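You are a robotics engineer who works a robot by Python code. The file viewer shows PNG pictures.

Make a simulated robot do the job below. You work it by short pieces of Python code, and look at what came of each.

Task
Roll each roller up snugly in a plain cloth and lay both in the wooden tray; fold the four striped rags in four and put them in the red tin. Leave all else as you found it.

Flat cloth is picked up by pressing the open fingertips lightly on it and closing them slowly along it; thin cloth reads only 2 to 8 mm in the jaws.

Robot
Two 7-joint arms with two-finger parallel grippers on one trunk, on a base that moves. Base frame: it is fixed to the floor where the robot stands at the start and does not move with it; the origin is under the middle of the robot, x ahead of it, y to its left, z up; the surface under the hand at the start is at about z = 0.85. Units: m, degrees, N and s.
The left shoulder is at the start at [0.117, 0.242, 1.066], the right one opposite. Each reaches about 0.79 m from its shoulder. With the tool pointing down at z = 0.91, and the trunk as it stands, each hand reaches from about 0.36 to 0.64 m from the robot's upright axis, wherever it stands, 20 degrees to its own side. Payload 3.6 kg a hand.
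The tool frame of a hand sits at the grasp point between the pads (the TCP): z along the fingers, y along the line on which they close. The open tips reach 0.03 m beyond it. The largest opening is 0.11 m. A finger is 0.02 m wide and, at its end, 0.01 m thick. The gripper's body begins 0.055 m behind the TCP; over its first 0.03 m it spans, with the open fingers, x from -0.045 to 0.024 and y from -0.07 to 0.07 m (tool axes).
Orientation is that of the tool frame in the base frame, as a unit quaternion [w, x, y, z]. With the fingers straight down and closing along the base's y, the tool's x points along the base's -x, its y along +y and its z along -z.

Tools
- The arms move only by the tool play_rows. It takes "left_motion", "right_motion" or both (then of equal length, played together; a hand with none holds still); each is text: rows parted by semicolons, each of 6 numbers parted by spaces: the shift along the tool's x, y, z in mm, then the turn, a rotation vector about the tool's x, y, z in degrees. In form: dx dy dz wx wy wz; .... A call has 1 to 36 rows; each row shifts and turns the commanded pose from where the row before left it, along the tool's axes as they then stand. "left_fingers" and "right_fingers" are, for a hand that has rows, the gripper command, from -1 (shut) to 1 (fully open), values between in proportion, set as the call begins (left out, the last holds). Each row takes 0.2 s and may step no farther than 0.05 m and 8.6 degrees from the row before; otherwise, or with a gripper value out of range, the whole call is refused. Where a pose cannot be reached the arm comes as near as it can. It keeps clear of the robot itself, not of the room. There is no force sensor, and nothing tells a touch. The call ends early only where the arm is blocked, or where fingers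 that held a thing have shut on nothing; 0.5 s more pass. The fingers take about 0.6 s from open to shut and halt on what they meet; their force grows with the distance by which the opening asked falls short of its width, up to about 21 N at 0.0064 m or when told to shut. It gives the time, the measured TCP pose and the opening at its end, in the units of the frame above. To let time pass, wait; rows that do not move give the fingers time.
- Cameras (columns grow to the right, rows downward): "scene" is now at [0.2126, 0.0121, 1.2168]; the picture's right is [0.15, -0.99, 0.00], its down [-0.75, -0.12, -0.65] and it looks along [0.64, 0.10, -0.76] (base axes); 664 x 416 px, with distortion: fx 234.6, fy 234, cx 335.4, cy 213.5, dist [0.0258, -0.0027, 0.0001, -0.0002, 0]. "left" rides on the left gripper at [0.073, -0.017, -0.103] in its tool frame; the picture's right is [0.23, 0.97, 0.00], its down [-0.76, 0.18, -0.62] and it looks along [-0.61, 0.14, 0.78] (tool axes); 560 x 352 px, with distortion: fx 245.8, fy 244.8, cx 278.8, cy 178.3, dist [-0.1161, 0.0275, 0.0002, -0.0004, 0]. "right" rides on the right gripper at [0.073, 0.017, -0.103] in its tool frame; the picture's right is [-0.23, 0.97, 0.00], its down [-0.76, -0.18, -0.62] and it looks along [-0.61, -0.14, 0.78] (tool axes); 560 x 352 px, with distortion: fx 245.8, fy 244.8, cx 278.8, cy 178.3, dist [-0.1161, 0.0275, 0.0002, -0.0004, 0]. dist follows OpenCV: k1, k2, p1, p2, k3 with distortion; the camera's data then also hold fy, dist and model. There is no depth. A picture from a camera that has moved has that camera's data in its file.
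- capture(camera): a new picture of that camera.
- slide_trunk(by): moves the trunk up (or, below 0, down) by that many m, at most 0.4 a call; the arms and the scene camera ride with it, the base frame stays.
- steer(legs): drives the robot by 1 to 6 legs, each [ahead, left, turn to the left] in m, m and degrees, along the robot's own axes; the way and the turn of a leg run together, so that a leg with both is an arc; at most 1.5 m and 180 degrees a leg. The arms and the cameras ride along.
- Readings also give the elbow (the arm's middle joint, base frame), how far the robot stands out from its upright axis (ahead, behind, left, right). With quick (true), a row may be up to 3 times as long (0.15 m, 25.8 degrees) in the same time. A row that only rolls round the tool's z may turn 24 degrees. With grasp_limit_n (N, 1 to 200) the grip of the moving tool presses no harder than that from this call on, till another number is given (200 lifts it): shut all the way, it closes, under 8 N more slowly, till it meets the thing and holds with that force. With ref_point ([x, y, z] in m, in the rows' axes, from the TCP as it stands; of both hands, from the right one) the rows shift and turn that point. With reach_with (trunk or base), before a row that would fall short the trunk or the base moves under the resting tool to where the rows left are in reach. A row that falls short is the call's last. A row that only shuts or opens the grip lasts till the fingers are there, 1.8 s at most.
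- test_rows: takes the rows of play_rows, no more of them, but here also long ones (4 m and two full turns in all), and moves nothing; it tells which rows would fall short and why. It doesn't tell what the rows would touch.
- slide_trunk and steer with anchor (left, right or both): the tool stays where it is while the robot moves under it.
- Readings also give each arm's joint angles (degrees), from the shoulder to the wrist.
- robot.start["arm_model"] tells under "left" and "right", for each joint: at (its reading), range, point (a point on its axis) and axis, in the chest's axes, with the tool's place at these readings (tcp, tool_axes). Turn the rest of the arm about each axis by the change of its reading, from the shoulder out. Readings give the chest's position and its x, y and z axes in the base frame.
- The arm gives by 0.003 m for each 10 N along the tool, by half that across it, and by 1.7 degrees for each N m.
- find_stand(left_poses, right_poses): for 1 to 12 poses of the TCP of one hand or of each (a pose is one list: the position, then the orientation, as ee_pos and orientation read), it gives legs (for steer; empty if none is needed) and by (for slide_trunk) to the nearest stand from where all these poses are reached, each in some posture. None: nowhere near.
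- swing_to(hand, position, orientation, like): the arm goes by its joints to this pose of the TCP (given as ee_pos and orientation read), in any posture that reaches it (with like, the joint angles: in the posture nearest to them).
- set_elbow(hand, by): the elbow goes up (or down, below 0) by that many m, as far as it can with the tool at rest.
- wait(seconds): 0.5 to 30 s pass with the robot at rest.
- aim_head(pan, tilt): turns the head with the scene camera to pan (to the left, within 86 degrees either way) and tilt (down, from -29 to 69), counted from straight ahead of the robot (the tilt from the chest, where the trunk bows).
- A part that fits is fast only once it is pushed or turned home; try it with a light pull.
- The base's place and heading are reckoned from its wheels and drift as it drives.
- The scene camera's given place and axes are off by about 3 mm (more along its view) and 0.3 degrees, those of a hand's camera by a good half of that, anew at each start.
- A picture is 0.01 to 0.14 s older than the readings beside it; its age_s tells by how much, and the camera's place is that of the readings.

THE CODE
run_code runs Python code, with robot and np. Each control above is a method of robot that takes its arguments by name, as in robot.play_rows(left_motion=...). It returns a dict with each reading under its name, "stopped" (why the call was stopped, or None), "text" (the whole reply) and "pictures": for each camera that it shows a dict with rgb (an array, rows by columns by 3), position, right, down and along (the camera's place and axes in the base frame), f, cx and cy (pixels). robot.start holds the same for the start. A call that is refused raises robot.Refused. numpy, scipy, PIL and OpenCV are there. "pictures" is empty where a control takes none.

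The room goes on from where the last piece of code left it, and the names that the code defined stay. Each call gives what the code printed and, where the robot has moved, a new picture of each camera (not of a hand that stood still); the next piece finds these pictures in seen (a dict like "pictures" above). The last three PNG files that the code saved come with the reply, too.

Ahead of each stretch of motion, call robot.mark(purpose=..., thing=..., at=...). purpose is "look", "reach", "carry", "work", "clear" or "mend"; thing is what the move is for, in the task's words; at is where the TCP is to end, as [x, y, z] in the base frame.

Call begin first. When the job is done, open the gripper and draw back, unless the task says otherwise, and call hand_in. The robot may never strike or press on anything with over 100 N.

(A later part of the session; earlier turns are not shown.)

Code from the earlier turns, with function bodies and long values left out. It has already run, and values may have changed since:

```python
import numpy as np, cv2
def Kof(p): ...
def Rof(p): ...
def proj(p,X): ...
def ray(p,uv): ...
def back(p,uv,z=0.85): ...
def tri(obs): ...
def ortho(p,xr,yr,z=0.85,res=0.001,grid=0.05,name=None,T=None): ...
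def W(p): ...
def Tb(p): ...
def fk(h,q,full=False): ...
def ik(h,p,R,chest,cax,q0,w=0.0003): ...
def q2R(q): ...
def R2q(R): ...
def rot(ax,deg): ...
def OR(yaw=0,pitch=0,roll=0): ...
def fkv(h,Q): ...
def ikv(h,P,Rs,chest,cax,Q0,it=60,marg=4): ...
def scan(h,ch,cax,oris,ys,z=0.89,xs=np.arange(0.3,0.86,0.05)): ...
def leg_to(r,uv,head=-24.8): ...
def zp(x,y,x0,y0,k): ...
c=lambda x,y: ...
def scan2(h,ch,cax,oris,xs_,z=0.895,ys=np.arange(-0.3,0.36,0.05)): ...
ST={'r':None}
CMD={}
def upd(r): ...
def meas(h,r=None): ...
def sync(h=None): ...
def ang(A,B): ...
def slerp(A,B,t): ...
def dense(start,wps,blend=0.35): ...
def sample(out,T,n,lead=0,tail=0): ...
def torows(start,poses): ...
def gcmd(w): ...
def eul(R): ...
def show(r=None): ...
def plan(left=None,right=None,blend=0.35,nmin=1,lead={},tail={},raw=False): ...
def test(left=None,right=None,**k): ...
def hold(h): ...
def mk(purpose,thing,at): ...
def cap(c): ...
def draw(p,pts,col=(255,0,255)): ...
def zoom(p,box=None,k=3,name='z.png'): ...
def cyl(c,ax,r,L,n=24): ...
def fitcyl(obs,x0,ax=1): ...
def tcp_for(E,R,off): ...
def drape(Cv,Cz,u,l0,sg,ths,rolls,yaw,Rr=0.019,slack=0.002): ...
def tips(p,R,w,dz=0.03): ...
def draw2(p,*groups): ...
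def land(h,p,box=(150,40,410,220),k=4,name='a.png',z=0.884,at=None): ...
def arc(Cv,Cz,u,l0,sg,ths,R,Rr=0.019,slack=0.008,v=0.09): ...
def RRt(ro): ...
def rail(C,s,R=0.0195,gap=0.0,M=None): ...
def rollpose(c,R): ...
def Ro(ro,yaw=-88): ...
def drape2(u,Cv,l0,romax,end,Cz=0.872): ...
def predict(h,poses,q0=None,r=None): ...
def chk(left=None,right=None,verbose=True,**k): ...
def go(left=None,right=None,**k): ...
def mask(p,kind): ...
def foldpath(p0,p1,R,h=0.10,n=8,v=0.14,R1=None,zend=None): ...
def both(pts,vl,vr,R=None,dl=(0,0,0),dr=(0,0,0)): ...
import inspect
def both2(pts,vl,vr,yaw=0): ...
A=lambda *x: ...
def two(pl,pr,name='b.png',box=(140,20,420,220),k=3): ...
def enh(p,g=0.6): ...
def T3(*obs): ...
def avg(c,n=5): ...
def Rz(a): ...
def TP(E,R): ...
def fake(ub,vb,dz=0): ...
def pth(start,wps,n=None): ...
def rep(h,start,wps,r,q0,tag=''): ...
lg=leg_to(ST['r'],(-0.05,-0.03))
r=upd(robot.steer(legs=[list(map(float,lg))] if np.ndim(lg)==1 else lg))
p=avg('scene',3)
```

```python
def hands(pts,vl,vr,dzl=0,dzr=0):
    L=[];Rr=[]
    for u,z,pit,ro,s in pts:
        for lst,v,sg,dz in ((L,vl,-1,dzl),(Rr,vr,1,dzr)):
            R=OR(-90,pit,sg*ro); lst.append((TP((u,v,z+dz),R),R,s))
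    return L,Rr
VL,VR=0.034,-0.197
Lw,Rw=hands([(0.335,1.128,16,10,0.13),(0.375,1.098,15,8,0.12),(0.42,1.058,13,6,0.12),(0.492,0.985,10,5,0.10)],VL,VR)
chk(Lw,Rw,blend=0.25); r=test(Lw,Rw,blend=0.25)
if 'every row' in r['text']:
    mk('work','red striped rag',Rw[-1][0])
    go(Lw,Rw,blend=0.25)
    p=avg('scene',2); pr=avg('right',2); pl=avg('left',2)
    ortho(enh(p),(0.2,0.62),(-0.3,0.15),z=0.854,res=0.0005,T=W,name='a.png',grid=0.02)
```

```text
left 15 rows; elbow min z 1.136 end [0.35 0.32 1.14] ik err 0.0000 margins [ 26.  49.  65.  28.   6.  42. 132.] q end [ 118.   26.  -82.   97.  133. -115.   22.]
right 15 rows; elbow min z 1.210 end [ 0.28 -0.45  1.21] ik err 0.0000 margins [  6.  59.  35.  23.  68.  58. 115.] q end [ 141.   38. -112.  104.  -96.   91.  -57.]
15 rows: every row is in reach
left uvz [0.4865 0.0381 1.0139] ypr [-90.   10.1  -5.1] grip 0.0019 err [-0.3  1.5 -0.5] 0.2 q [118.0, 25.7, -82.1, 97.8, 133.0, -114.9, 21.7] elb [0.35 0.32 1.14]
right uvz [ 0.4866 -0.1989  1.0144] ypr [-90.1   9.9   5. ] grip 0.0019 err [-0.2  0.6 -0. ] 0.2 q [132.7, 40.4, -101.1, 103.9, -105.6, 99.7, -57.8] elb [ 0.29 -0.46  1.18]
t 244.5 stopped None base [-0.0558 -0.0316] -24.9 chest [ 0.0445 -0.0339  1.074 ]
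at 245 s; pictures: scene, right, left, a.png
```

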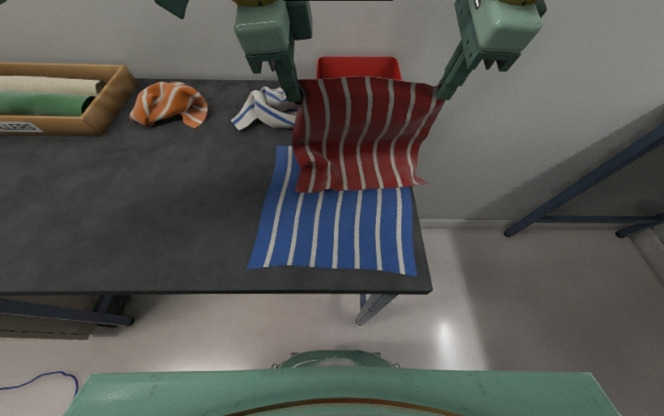

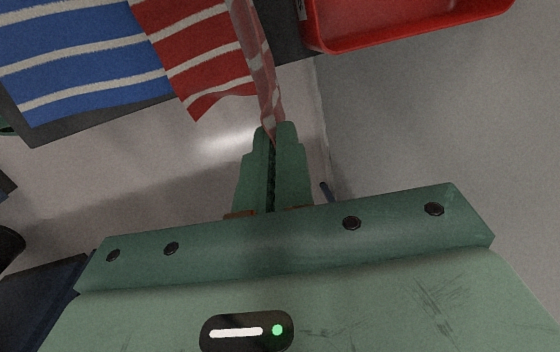

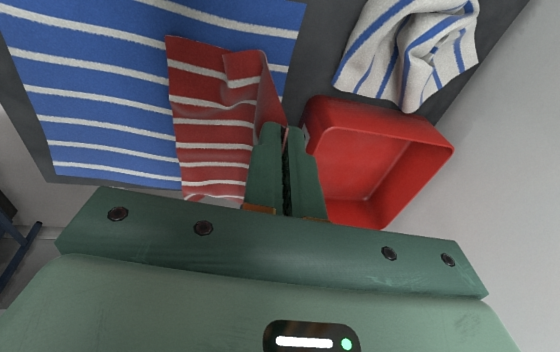

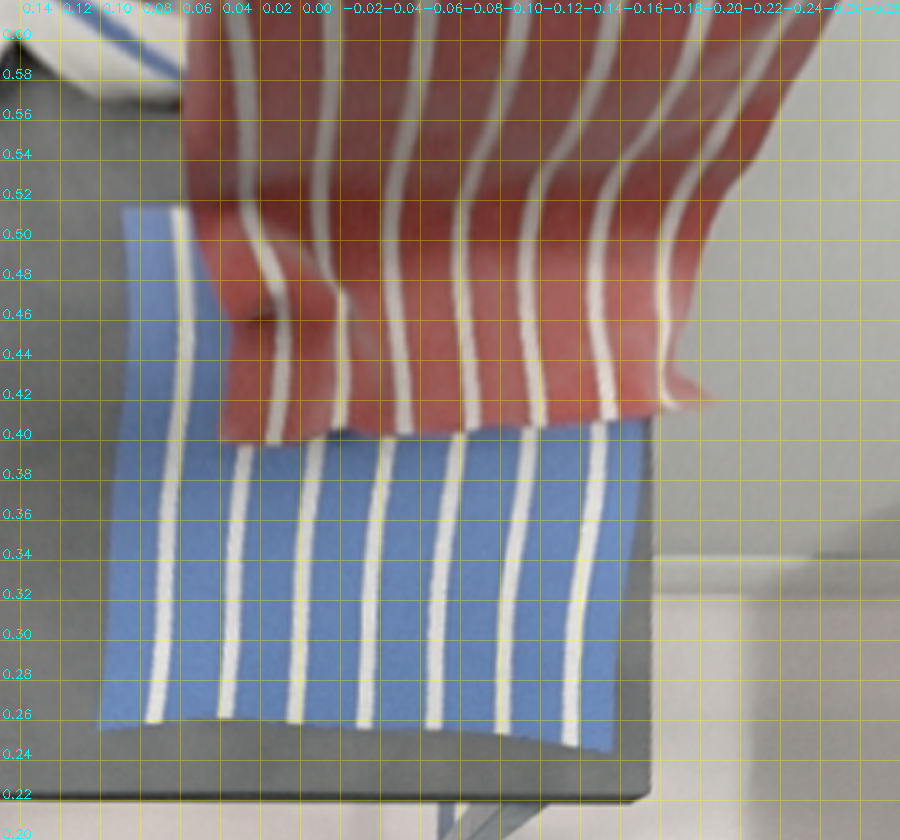

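```python
zoom(enh(pl),(140,10,340,220),5,'a.png')
zoom(enh(p),(270,60,450,210),6,'b.png')
zoom(enh(pr),(120,0,330,160),5,'c.png')
```

```text
at 245 s; pictures: a.png, b.png, c.png
```

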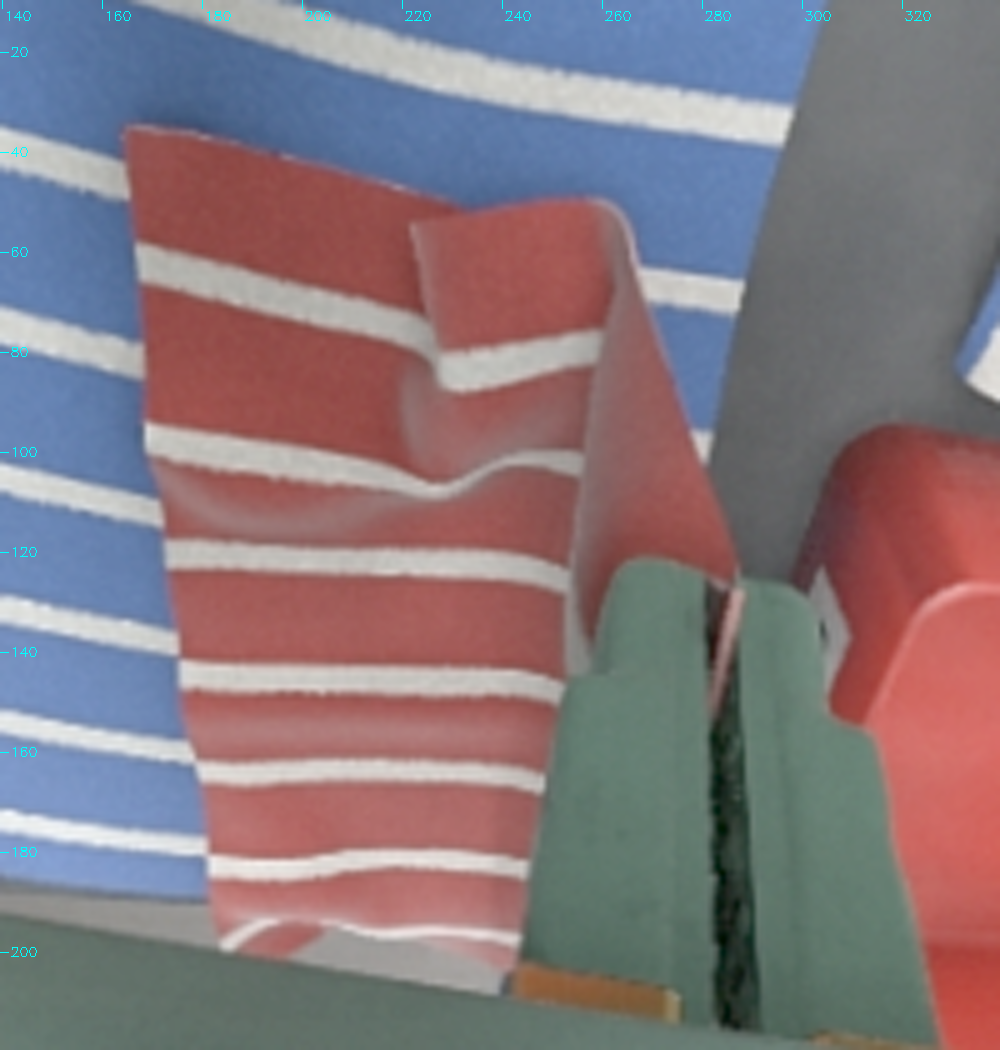

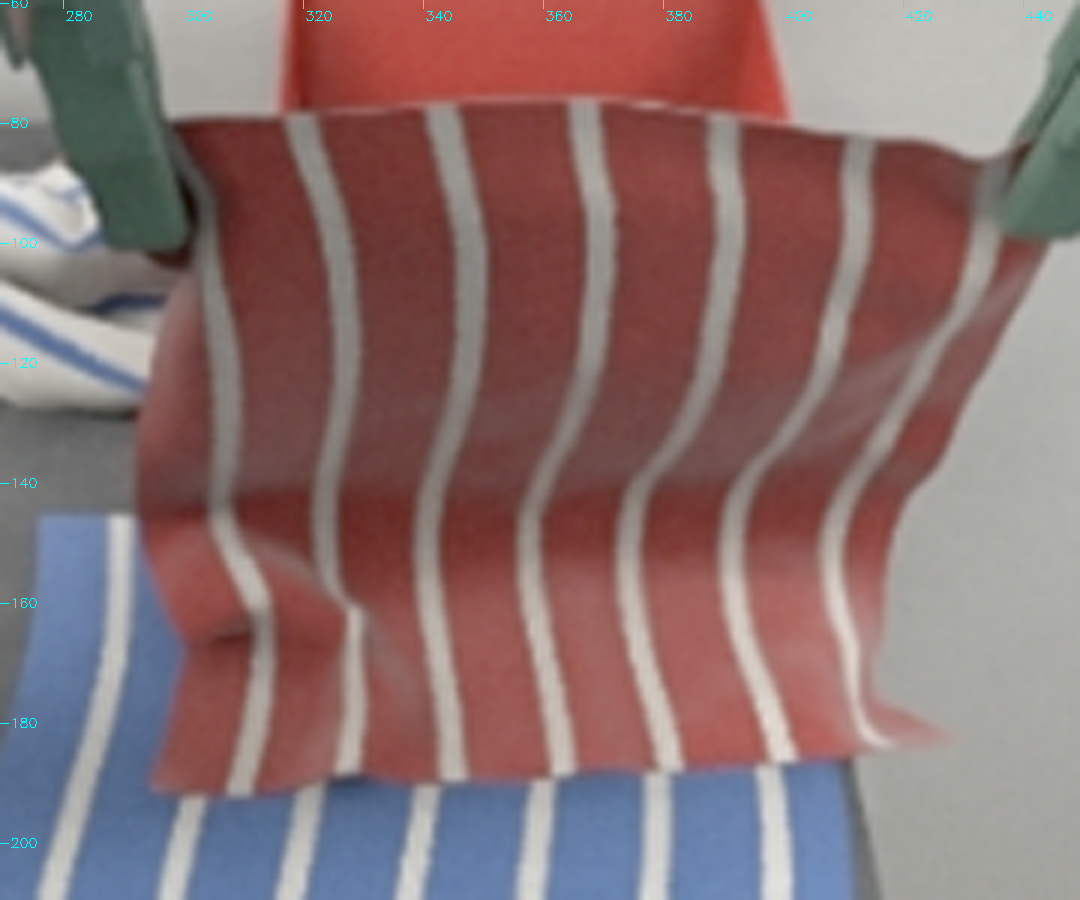

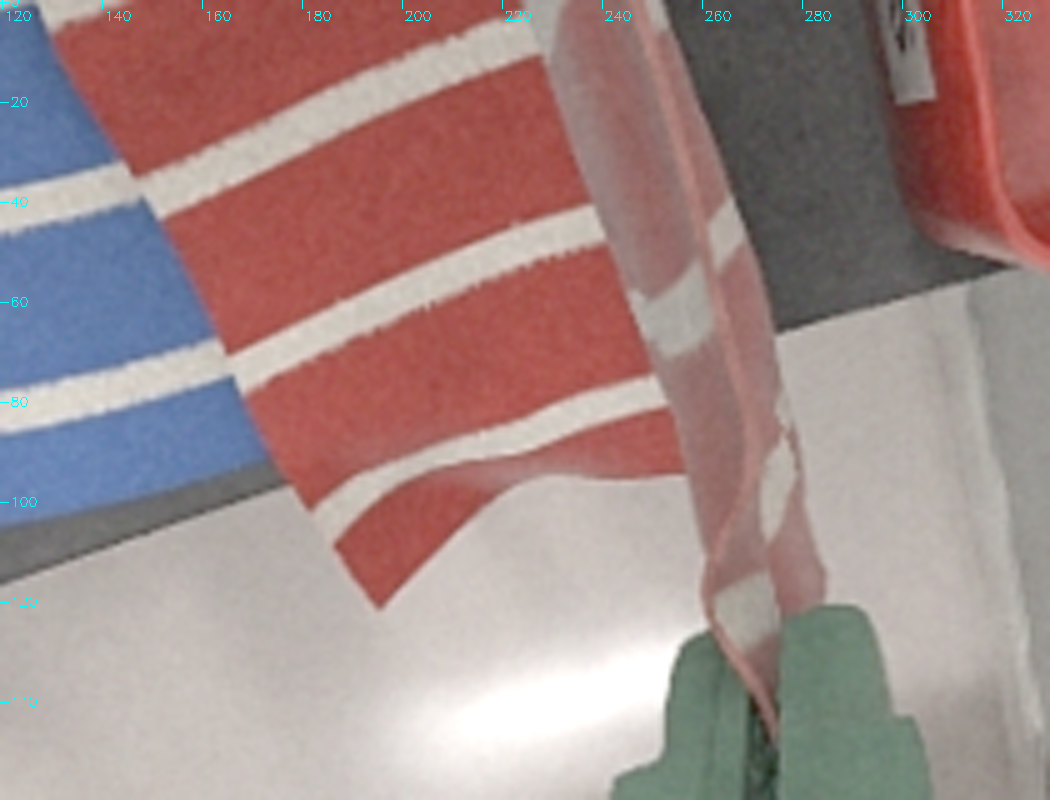

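```python
Lw,Rw=hands([(0.485,0.968,10,4,0.10),(0.452,0.942,16,3,0.10),(0.430,0.905,22,2,0.10),(0.428,0.876,27,0,0.08)],VL,VR,dzl=-0.001)
chk(Lw,Rw); r=test(Lw,Rw)
if 'every row' in r['text']:
    mk('work','red striped rag',Rw[-1][0])
    go(Lw,Rw)
    p=avg('scene',2); pr=avg('right',2); pl=avg('left',2)
    ortho(enh(p),(0.3,0.62),(-0.3,0.15),z=0.856,res=0.0005,T=W,name='a.png',grid=0.02)
    two(enh(pl),enh(pr),box=(130,0,430,220),k=3)
```

```text
left 8 rows; elbow min z 1.091 end [0.35 0.32 1.09] ik err 0.0000 margins [ 53.  49.  53.  16.  33.  50. 124.] q end [ 110.   27.  -94.  128.  102. -111.   48.]
right 8 rows; elbow min z 1.141 end [ 0.29 -0.48  1.14] ik err 0.0000 margins [ 39.  64.  36.   7.  24.  66. 117.] q end [ 125.   45. -111.  137. -140.   92.  -22.]
8 rows: every row is in reach
left uvz [0.414  0.0353 0.902 ] ypr [-90.1  26.7  -0.1] grip 0.0019 err [-0.4  1.3  0.3] 0.3 q [111.2, 26.9, -94.5, 128.2, 102.2, -110.4, 47.6] elb [0.35 0.32 1.09]
right uvz [ 0.4147 -0.1976  0.9032] ypr [-90.   26.8   0.3] grip 0.0019 err [ 0.3 -0.6  0.5] 0.3 q [126.0, 45.1, -110.6, 136.9, -139.0, 91.1, -21.6] elb [ 0.29 -0.48  1.14]
t 247.5 stopped None base [-0.0558 -0.0316] -24.9 chest [ 0.0453 -0.0338  1.0727]
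at 248 s; pictures: scene, right, left, a.png, b.png
```

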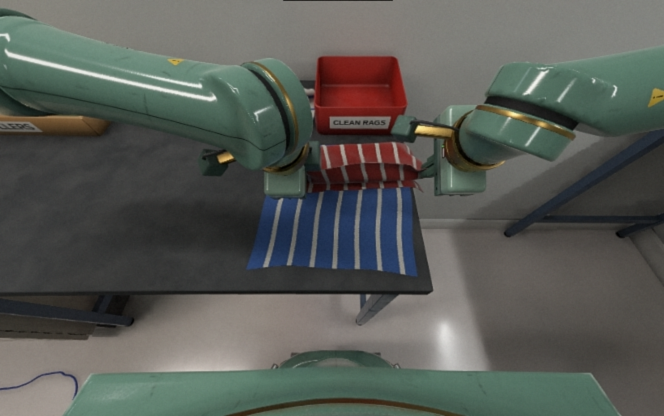

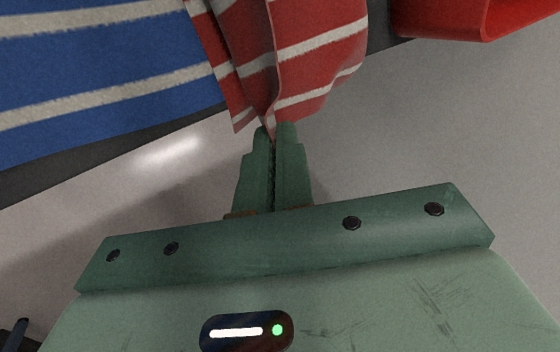

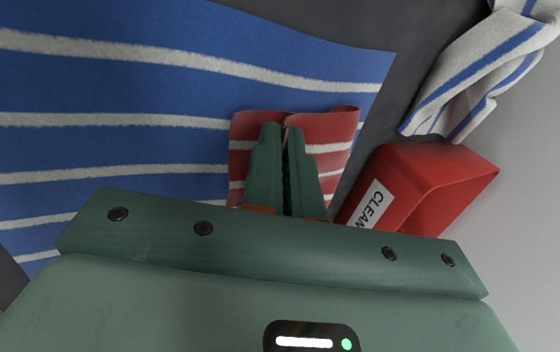

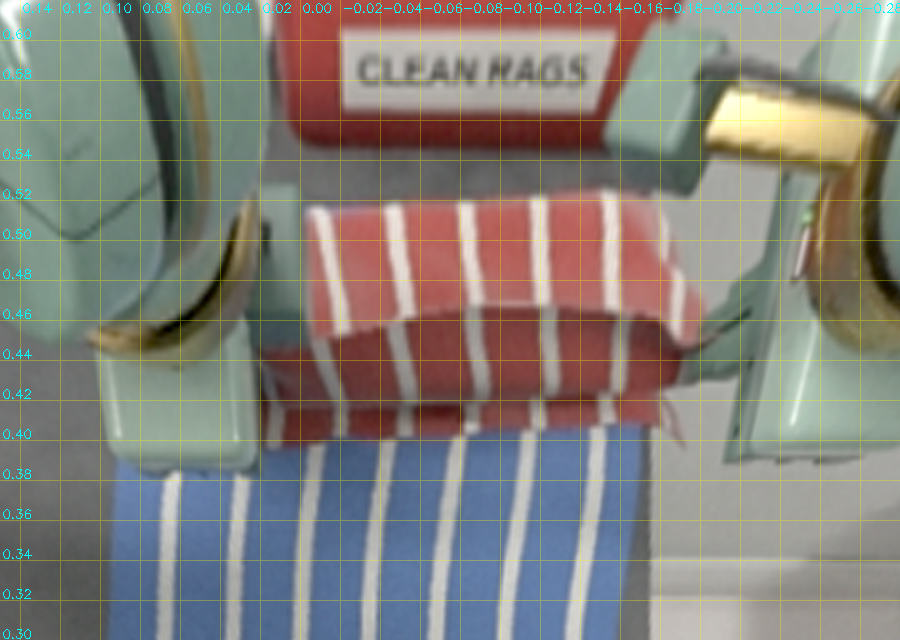

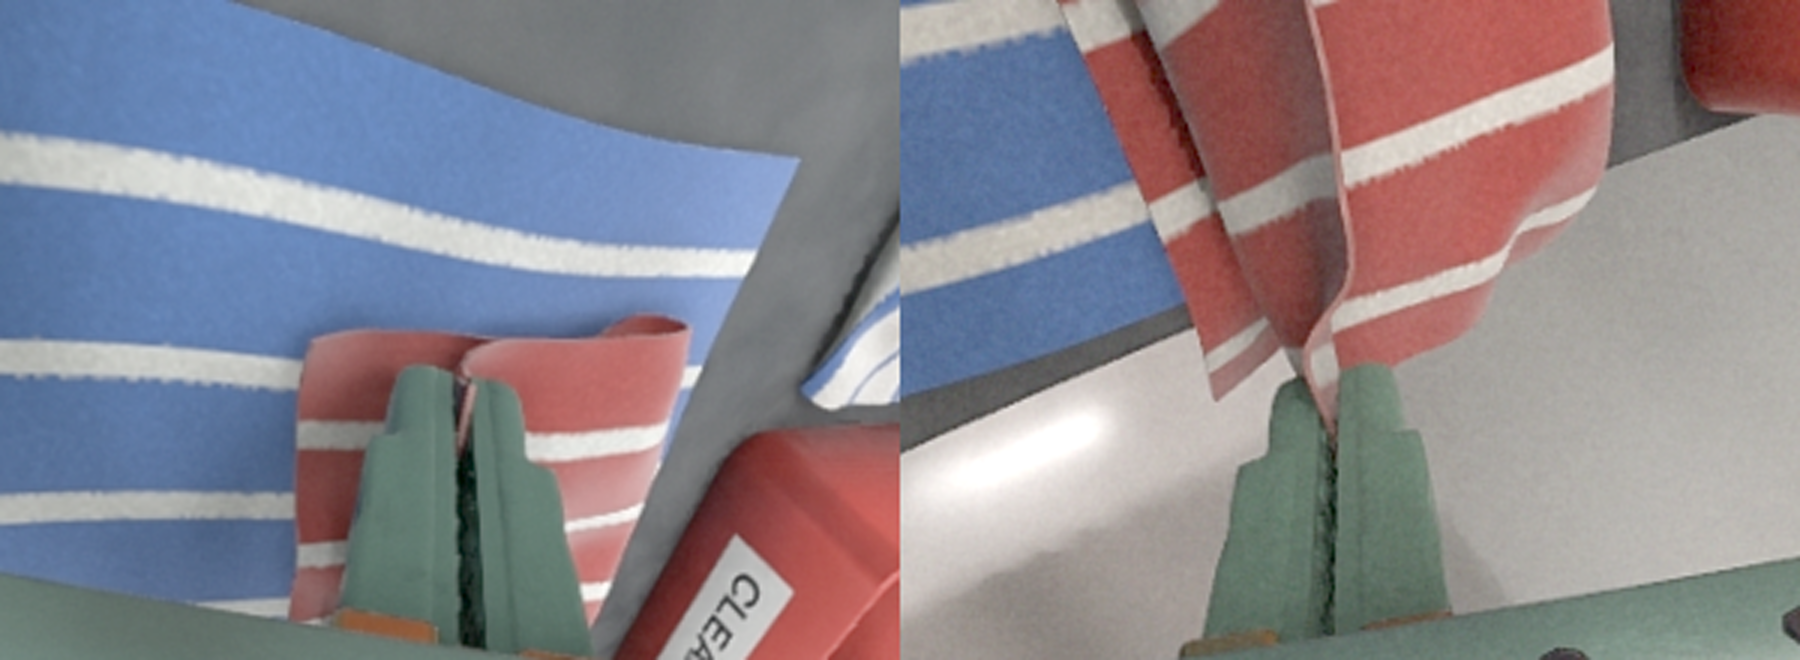

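```python
zoom(enh(p),(290,130,440,210),8,'a.png')
zoom(enh(pr),(160,0,400,150),5,'b.png')
```

```text
at 248 s; pictures: a.png, b.png
```

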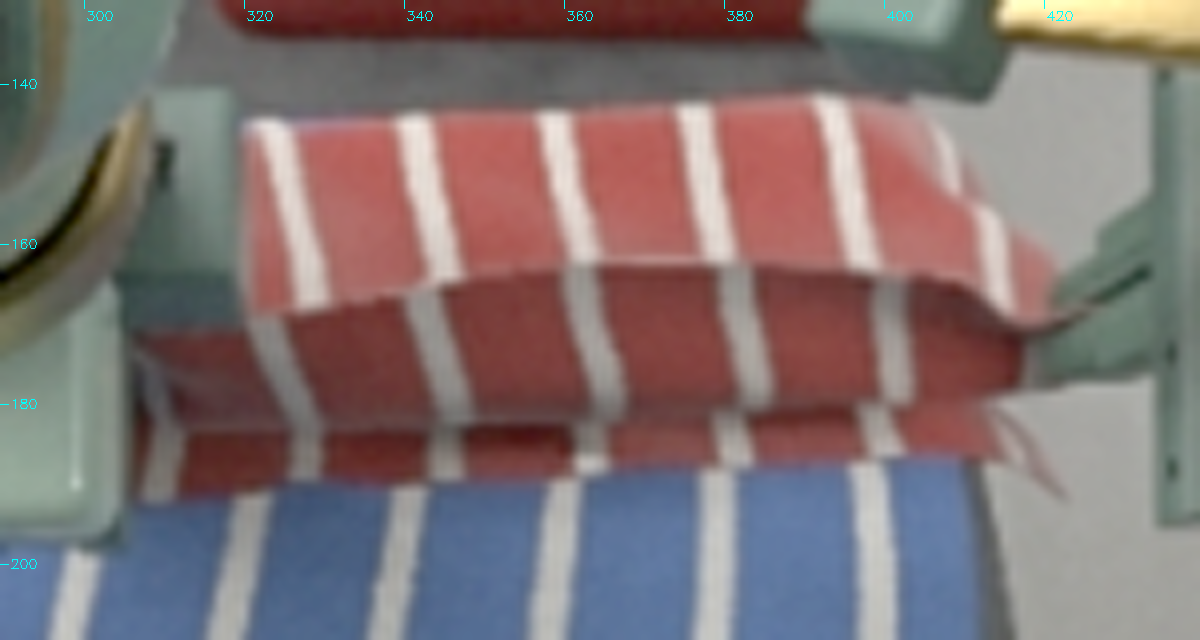

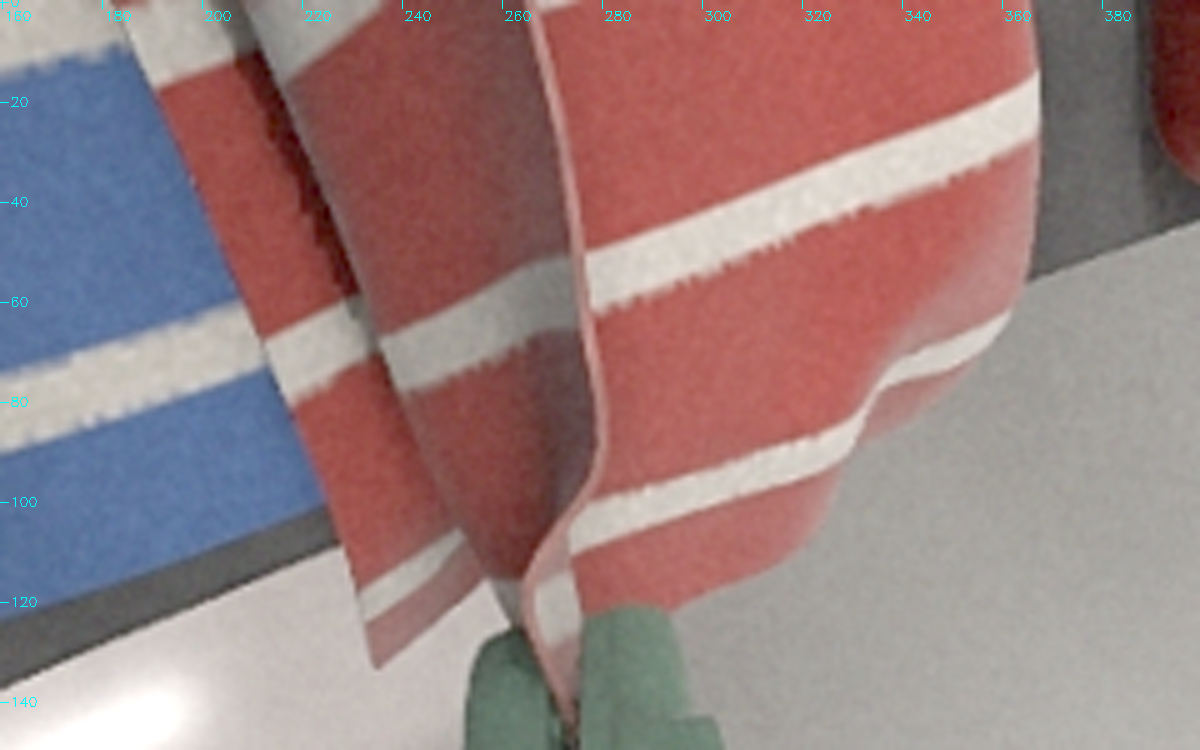

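```python
print('top edge s6',T3((p,(400.5,164)),(pr,(275,57))))
print('base s6',T3((p,(402,179)),(pr,(238,72))))
print('bottom edge s6',T3((p,(400.5,187)),(pr,(215.5,74))))
print('fold s6',T3((p,(392.5,141.5)),(pr,(367,20))))
print('bottom corner',T3((p,(422.5,192)),(pr,(235,133))))
print('s7 bottom',T3((p,(416,187)),(pr,(231.5,121))))
```

```text
top edge s6 (array([ 0.4302, -0.1479,  0.8927]), [0.0002, 0.0002])
base s6 (array([ 0.4182, -0.1548,  0.8661]), [0.0007, 0.0007])
bottom edge s6 (array([ 0.408 , -0.1535,  0.8553]), [0.0005, 0.0005])
fold s6 (array([ 0.5041, -0.1474,  0.8741]), [0.0009, 0.0009])
bottom corner (array([ 0.4097, -0.2003,  0.8366]), [0.0003, 0.0003])
s7 bottom (array([ 0.4071, -0.1822,  0.8565]), [0.0003, 0.0003])
at 248 s; pictures: none, as the robot has not moved
```

```python
Lw,Rw=hands([(0.455,0.925,18,3,0.12),(0.505,0.966,10,4,0.12),(0.522,0.962,10,4,0.08),(0.512,0.953,10,4,0.08),(0.478,0.936,16,3,0.10),(0.450,0.905,24,2,0.10),(0.440,0.880,30,0,0.08)],VL,VR,dzl=-0.001)
chk(Lw,Rw,blend=0.25); r=test(Lw,Rw,blend=0.25)
if 'every row' in r['text']:
    mk('mend','red striped rag',Rw[-1][0])
    go(Lw,Rw,blend=0.25)
    p=avg('scene',2); pr=avg('right',2); pl=avg('left',2)
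    zoom(enh(p),(290,120,440,210),8,'a.png')
    zoom(enh(pr),(160,0,400,150),5,'b.png')
    zoom(enh(pl),(180,60,400,220),5,'c.png')
```

```text
left 14 rows; elbow min z 1.096 end [0.35 0.32 1.1 ] ik err 0.0000 margins [ 54.  47.  51.  16.  34.  51. 124.] q end [ 112.   27.  -96.  128.   99. -110.   48.]
right 14 rows; elbow min z 1.147 end [ 0.29 -0.47  1.15] ik err 0.0000 margins [ 38.  61.  34.   8.  22.  68. 113.] q end [ 127.   44. -113.  136. -142.   90.  -20.]
14 rows: every row is in reach
left uvz [0.4254 0.0353 0.9057] ypr [-90.   29.9  -0.1] grip 0.0019 err [0.4 1.3 0.7] 0.2 q [110.5, 26.9, -94.2, 127.9, 99.2, -111.6, 47.8] elb [0.35 0.32 1.09]
right uvz [ 0.4255 -0.1966  0.9067] ypr [-89.9  30.1   0.3] grip 0.0019 err [0.5 0.4 0.7] 0.3 q [127.1, 44.5, -112.2, 136.6, -142.0, 89.9, -19.9] elb [ 0.29 -0.48  1.15]
t 250.9 stopped None base [-0.0558 -0.0315] -24.9 chest [ 0.0456 -0.0337  1.0729]
at 251 s; pictures: scene, right, left, a.png, b.png, c.png
```

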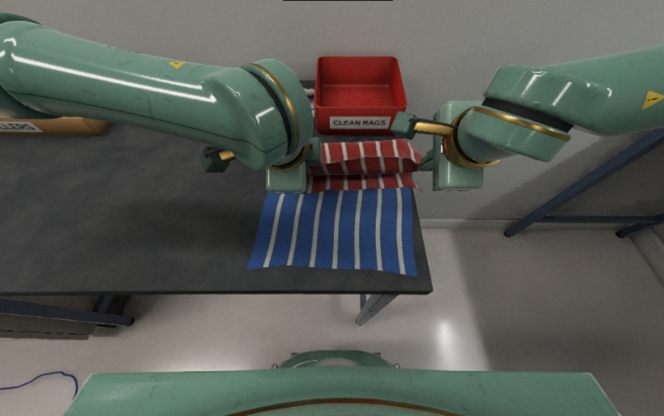

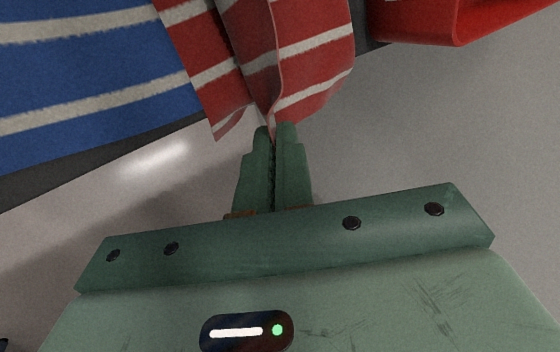

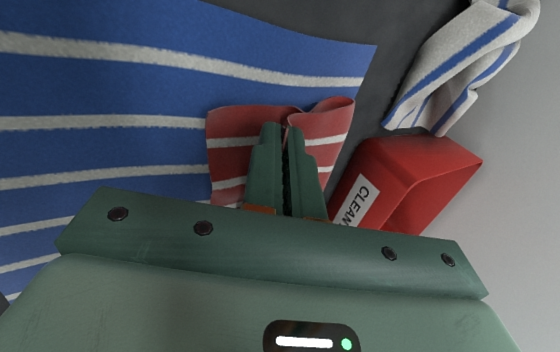

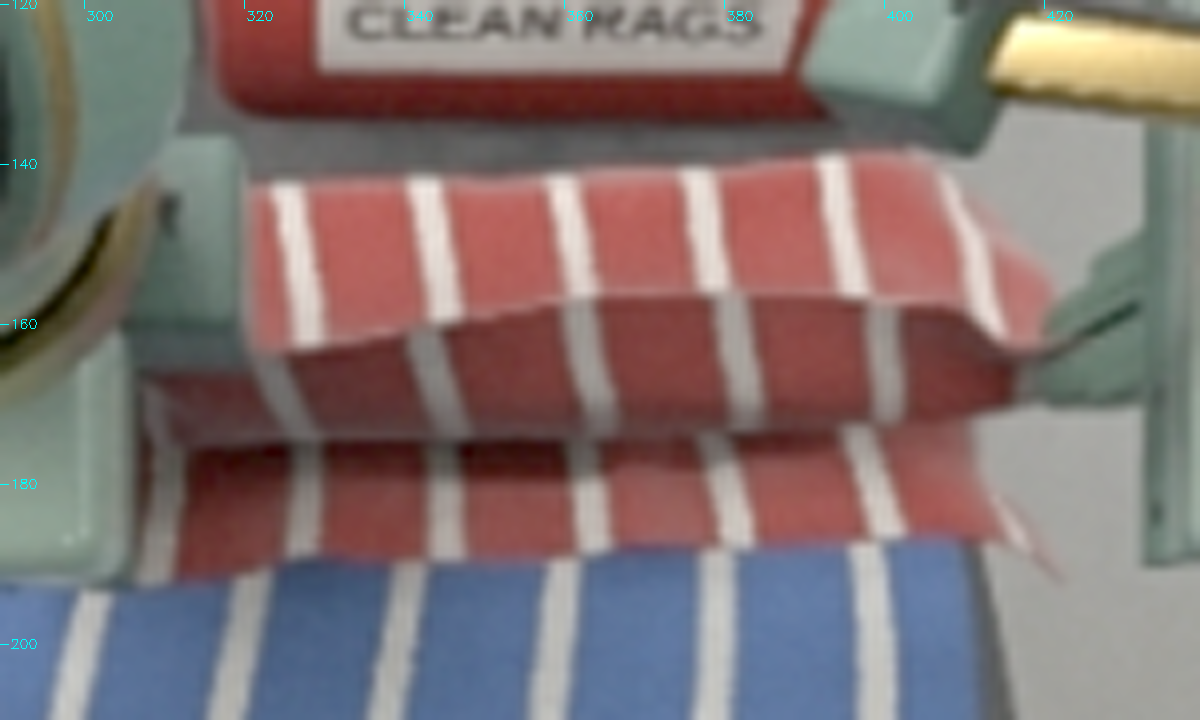

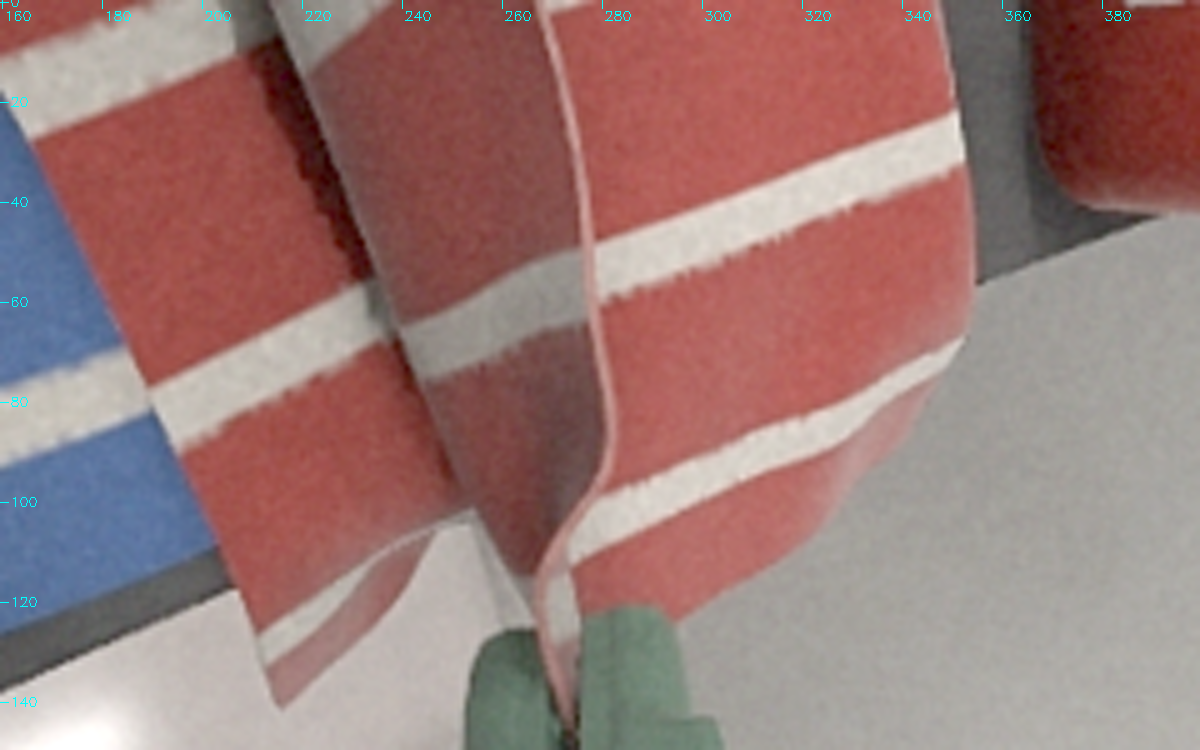

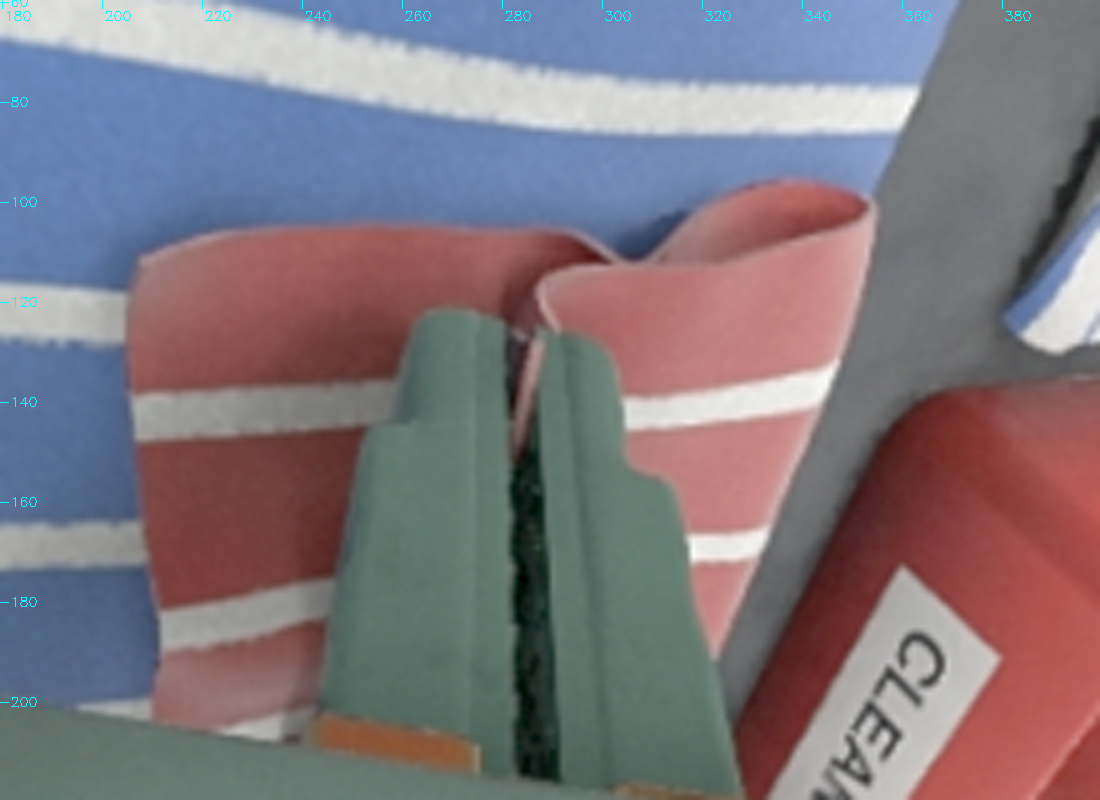

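```python
for pit in (33,37,41):
    Lw,Rw=hands([(0.428,0.868,pit,0,0.06)],VL+0.004,VR-0.003,dzl=-0.001)
    print(pit); chk(Lw,Rw); r=test(Lw,Rw)
```

```text
33
left 2 rows; elbow min z 1.085 end [0.36 0.32 1.08] ik err 0.0000 margins [ 60.  50.  50.  12.  67.  51. 118.] q end [ 110.   27.  -97.  132.   95. -113.   54.]
right 2 rows; elbow min z 1.140 end [ 0.29 -0.48  1.14] ik err 0.0000 margins [ 43.  68.  32.   3.  14.  72. 155.] q end [ 126.   45. -115.  141. -150.   92.  -15.]
2 rows: every row is in reach
37
left 2 rows; elbow min z 1.085 end [0.36 0.32 1.08] ik err 0.0000 margins [ 60.  49.  48.  10.  69.  48. 114.] q end [ 110.   26.  -99.  134.   91. -116.   58.]
right 2 rows; elbow min z 1.140 end [ 0.3  -0.47  1.14] ik err 0.0020 margins [ 43.  67.  30.   1.   7.  70. 157.] q end [ 126.   44. -117.  143. -157.   94.  -12.]
2 rows: every row is in reach
41
left 2 rows; elbow min z 1.084 end [0.36 0.31 1.08] ik err 0.0000 margins [ 60.  48.  45.   8.  71.  46. 110.] q end [ 110.   25. -102.  136.   88. -118.   62.]
right 2 rows; elbow min z 1.140 end [ 0.3  -0.46  1.14] ik err 0.0109 margins [ 43.  65.  28.   1.   2.  69. 158.] q end [ 126.   42. -119.  143. -162.   95.   -9.]
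2 rows: right hand would fall short: row 2 (row 2: joint 4 at its end (1 is at the shoulder); short by 0.005 m and 2.0 degrees; the last pose is in reach with the trunk moved by 0.05 m; with reach_with the robot looks for a place from which the rows are in reach)
at 251 s; pictures: scene
```

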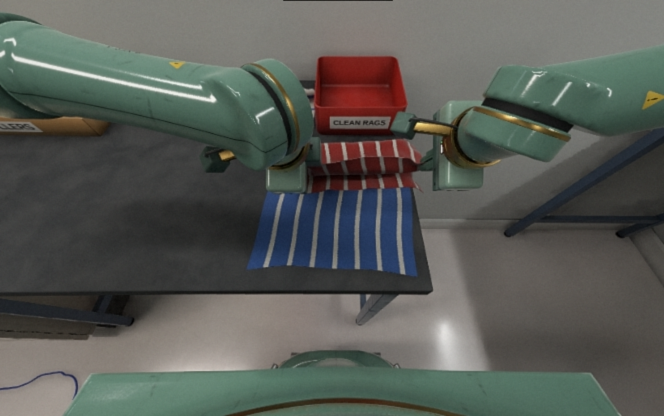

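```python
Lw,Rw=hands([(0.430,0.869,36,0,0.06)],VL+0.004,VR-0.003,dzl=-0.001)
mk('work','red striped rag',Rw[-1][0])
go(Lw,Rw)
p=avg('scene',2); pr=avg('right',2); pl=avg('left',2)
zoom(enh(p),(290,120,440,210),8,'a.png')
zoom(enh(pr),(160,0,400,150),5,'b.png')
```

```text
left uvz [0.4121 0.0383 0.8928] ypr [-90.1  36.   -0.1] grip 0.0019 err [-0.3  0.3  0.5] 0.1 q [109.9, 26.2, -98.6, 133.4, 92.0, -114.8, 56.2] elb [0.36 0.32 1.09]
right uvz [ 0.4127 -0.2001  0.8932] ypr [-89.8  36.   -0.1] grip 0.0019 err [ 0.3 -0.1 -0.1] 0.3 q [125.8, 44.1, -116.5, 142.4, -155.1, 93.1, -12.9] elb [ 0.3  -0.47  1.14]
t 252.2 stopped None base [-0.0558 -0.0316] -24.9 chest [ 0.0452 -0.0337  1.0731]
at 252 s; pictures: scene, right, left, a.png, b.png
```

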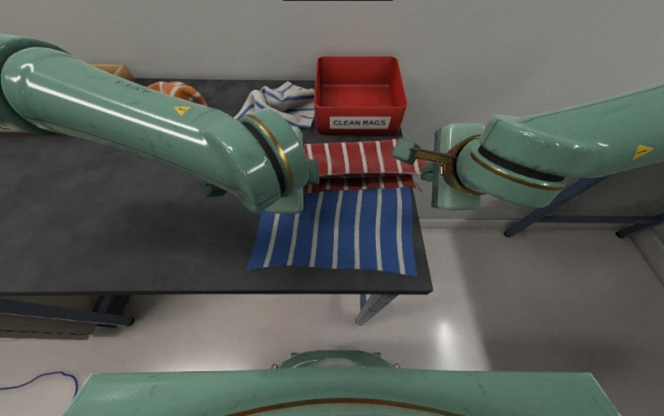

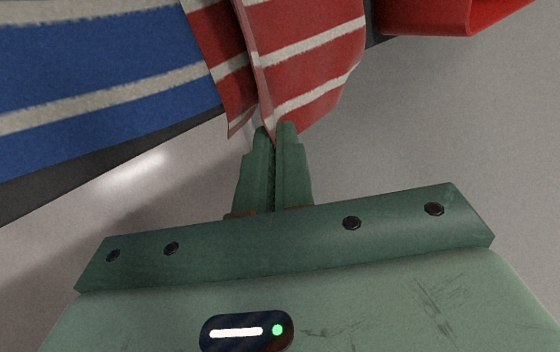

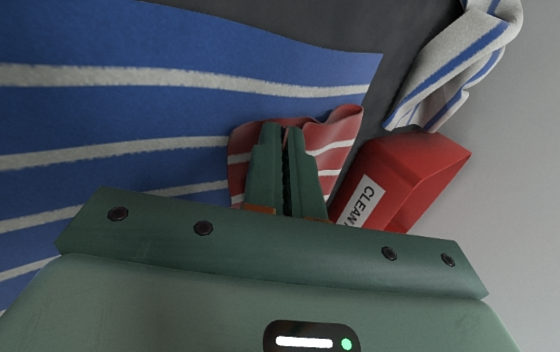

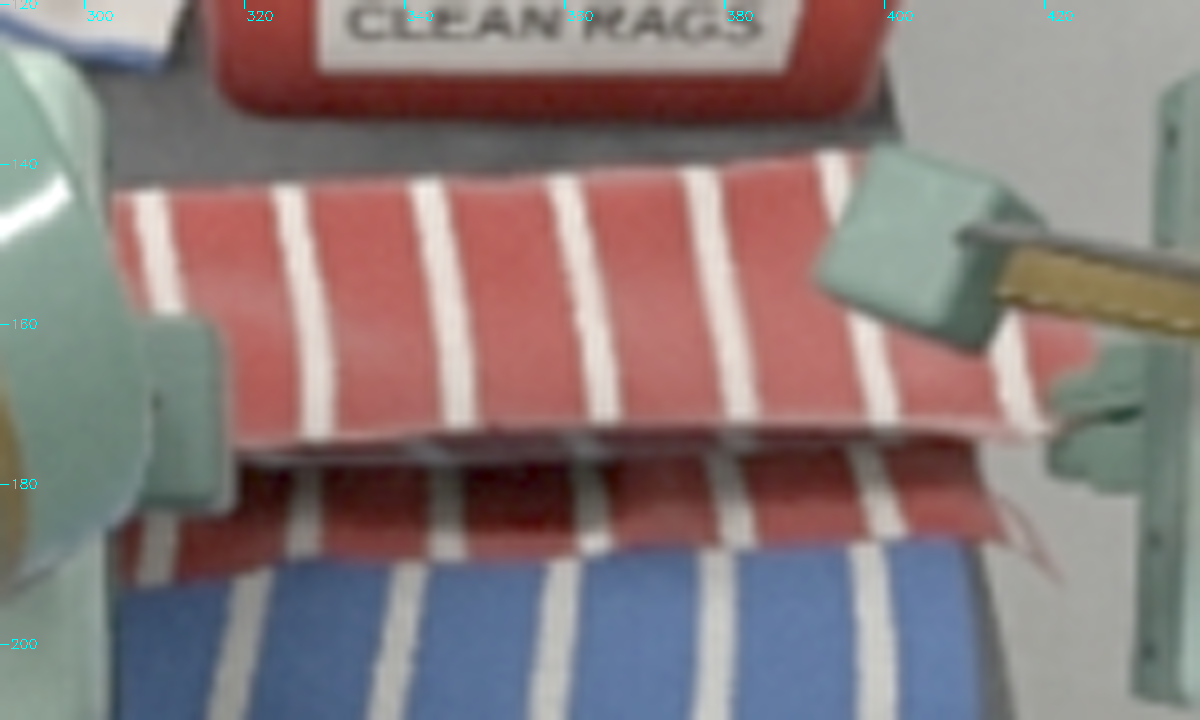

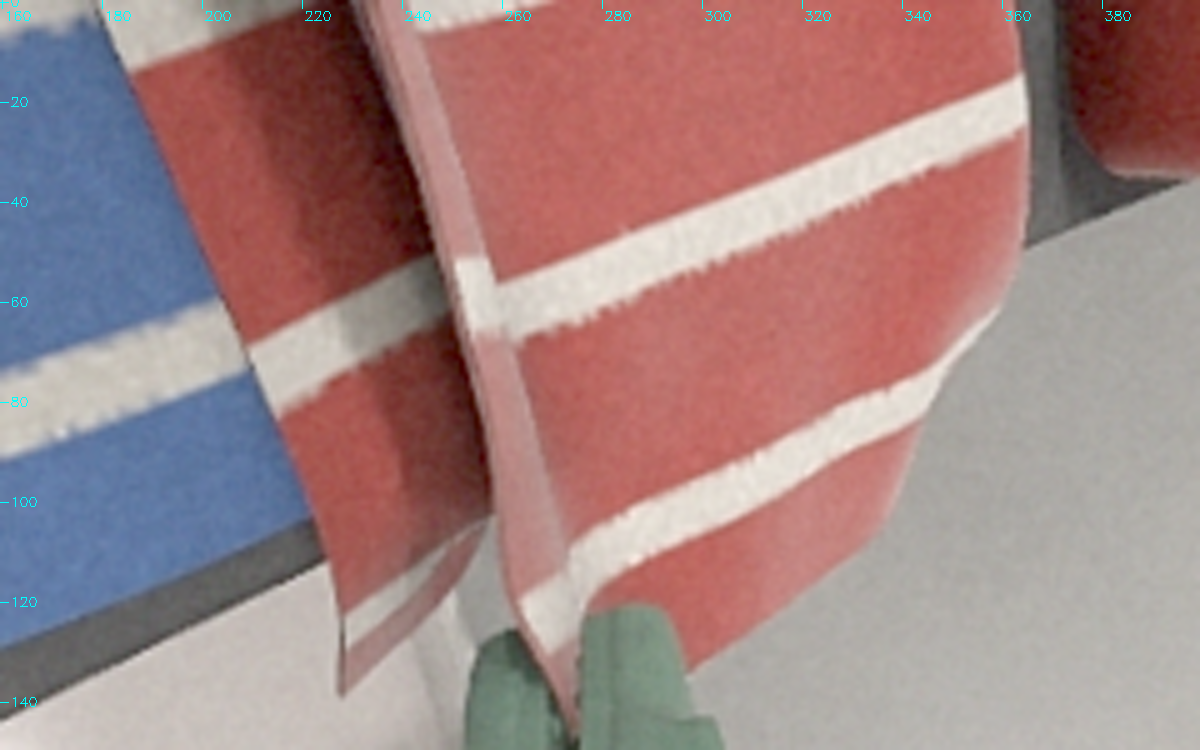

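```python
Rc=OR(-180,0,75)
R1=OR(-90,33,0)
Lw=[(TP((0.430,0.075,0.878),R1),R1,0.10),(A(0.40,0.14,0.97),OR(-90,15,0),0.15),(A(0.38,0.19,1.0),OR(-90,10,0),0.15)]
Rw=[(TP((0.431,-0.236,0.876),R1),R1,0.10),(TP((0.45,-0.27,0.88),OR(-120,15,25)),OR(-120,15,25),0.15),(TP((0.463,-0.245,0.856),Rc),Rc,0.15)]
kw=dict(lead={'left':1,'right':1},tail={'left':7},blend=0.25)
chk(Lw,Rw,**kw); r=test(Lw,Rw,**kw)
if 'every row' in r['text']:
    mk('clear','red striped rag',Rw[-1][0])
    go(Lw,Rw,lg=0.015,rg=0.015,**kw)
    p=avg('scene',2); pr=avg('right',2); pl=avg('left',2)
    ortho(enh(p),(0.3,0.62),(-0.3,0.15),z=0.856,res=0.0005,T=W,name='a.png',grid=0.02)
    zoom(enh(pr),None,2,'b.png')
```

```text
left 19 rows; elbow min z 1.085 end [0.24 0.46 1.14] ik err 0.0000 margins [ 44.  49.  48.   8.  23.  47. 116.] q end [ 126.   58.  -88.  130.  141. -117.   22.]
right 19 rows; elbow min z 1.023 end [ 0.21 -0.55  1.02] ik err 0.0000 margins [ 42.  67.  30.   2.   9.  71. 135.] q end [ 90.  66. -98.  90. -32.  71. -37.]
19 rows: every row is in reach
left uvz [0.3797 0.1906 1.0002] ypr [-90.  10.   0.] grip 0.015 err [-0.3  0.6  0.2] 0.1 q [126.9, 57.7, -88.3, 130.0, 140.8, -116.3, 21.6] elb [0.24 0.46 1.14]
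right uvz [ 0.4632 -0.2742  0.8645] ypr [-179.9   -0.    74.9] grip 0.015 err [ 0.2 -0.2  0.7] 0.1 q [88.4, 66.0, -95.3, 90.3, -33.4, 71.5, -35.7] elb [ 0.21 -0.55  1.02]
t 256.9 stopped None base [-0.0558 -0.0316] -24.9 chest [ 0.0446 -0.0339  1.0737]
at 257 s; pictures: scene, right, left, a.png, b.png
```

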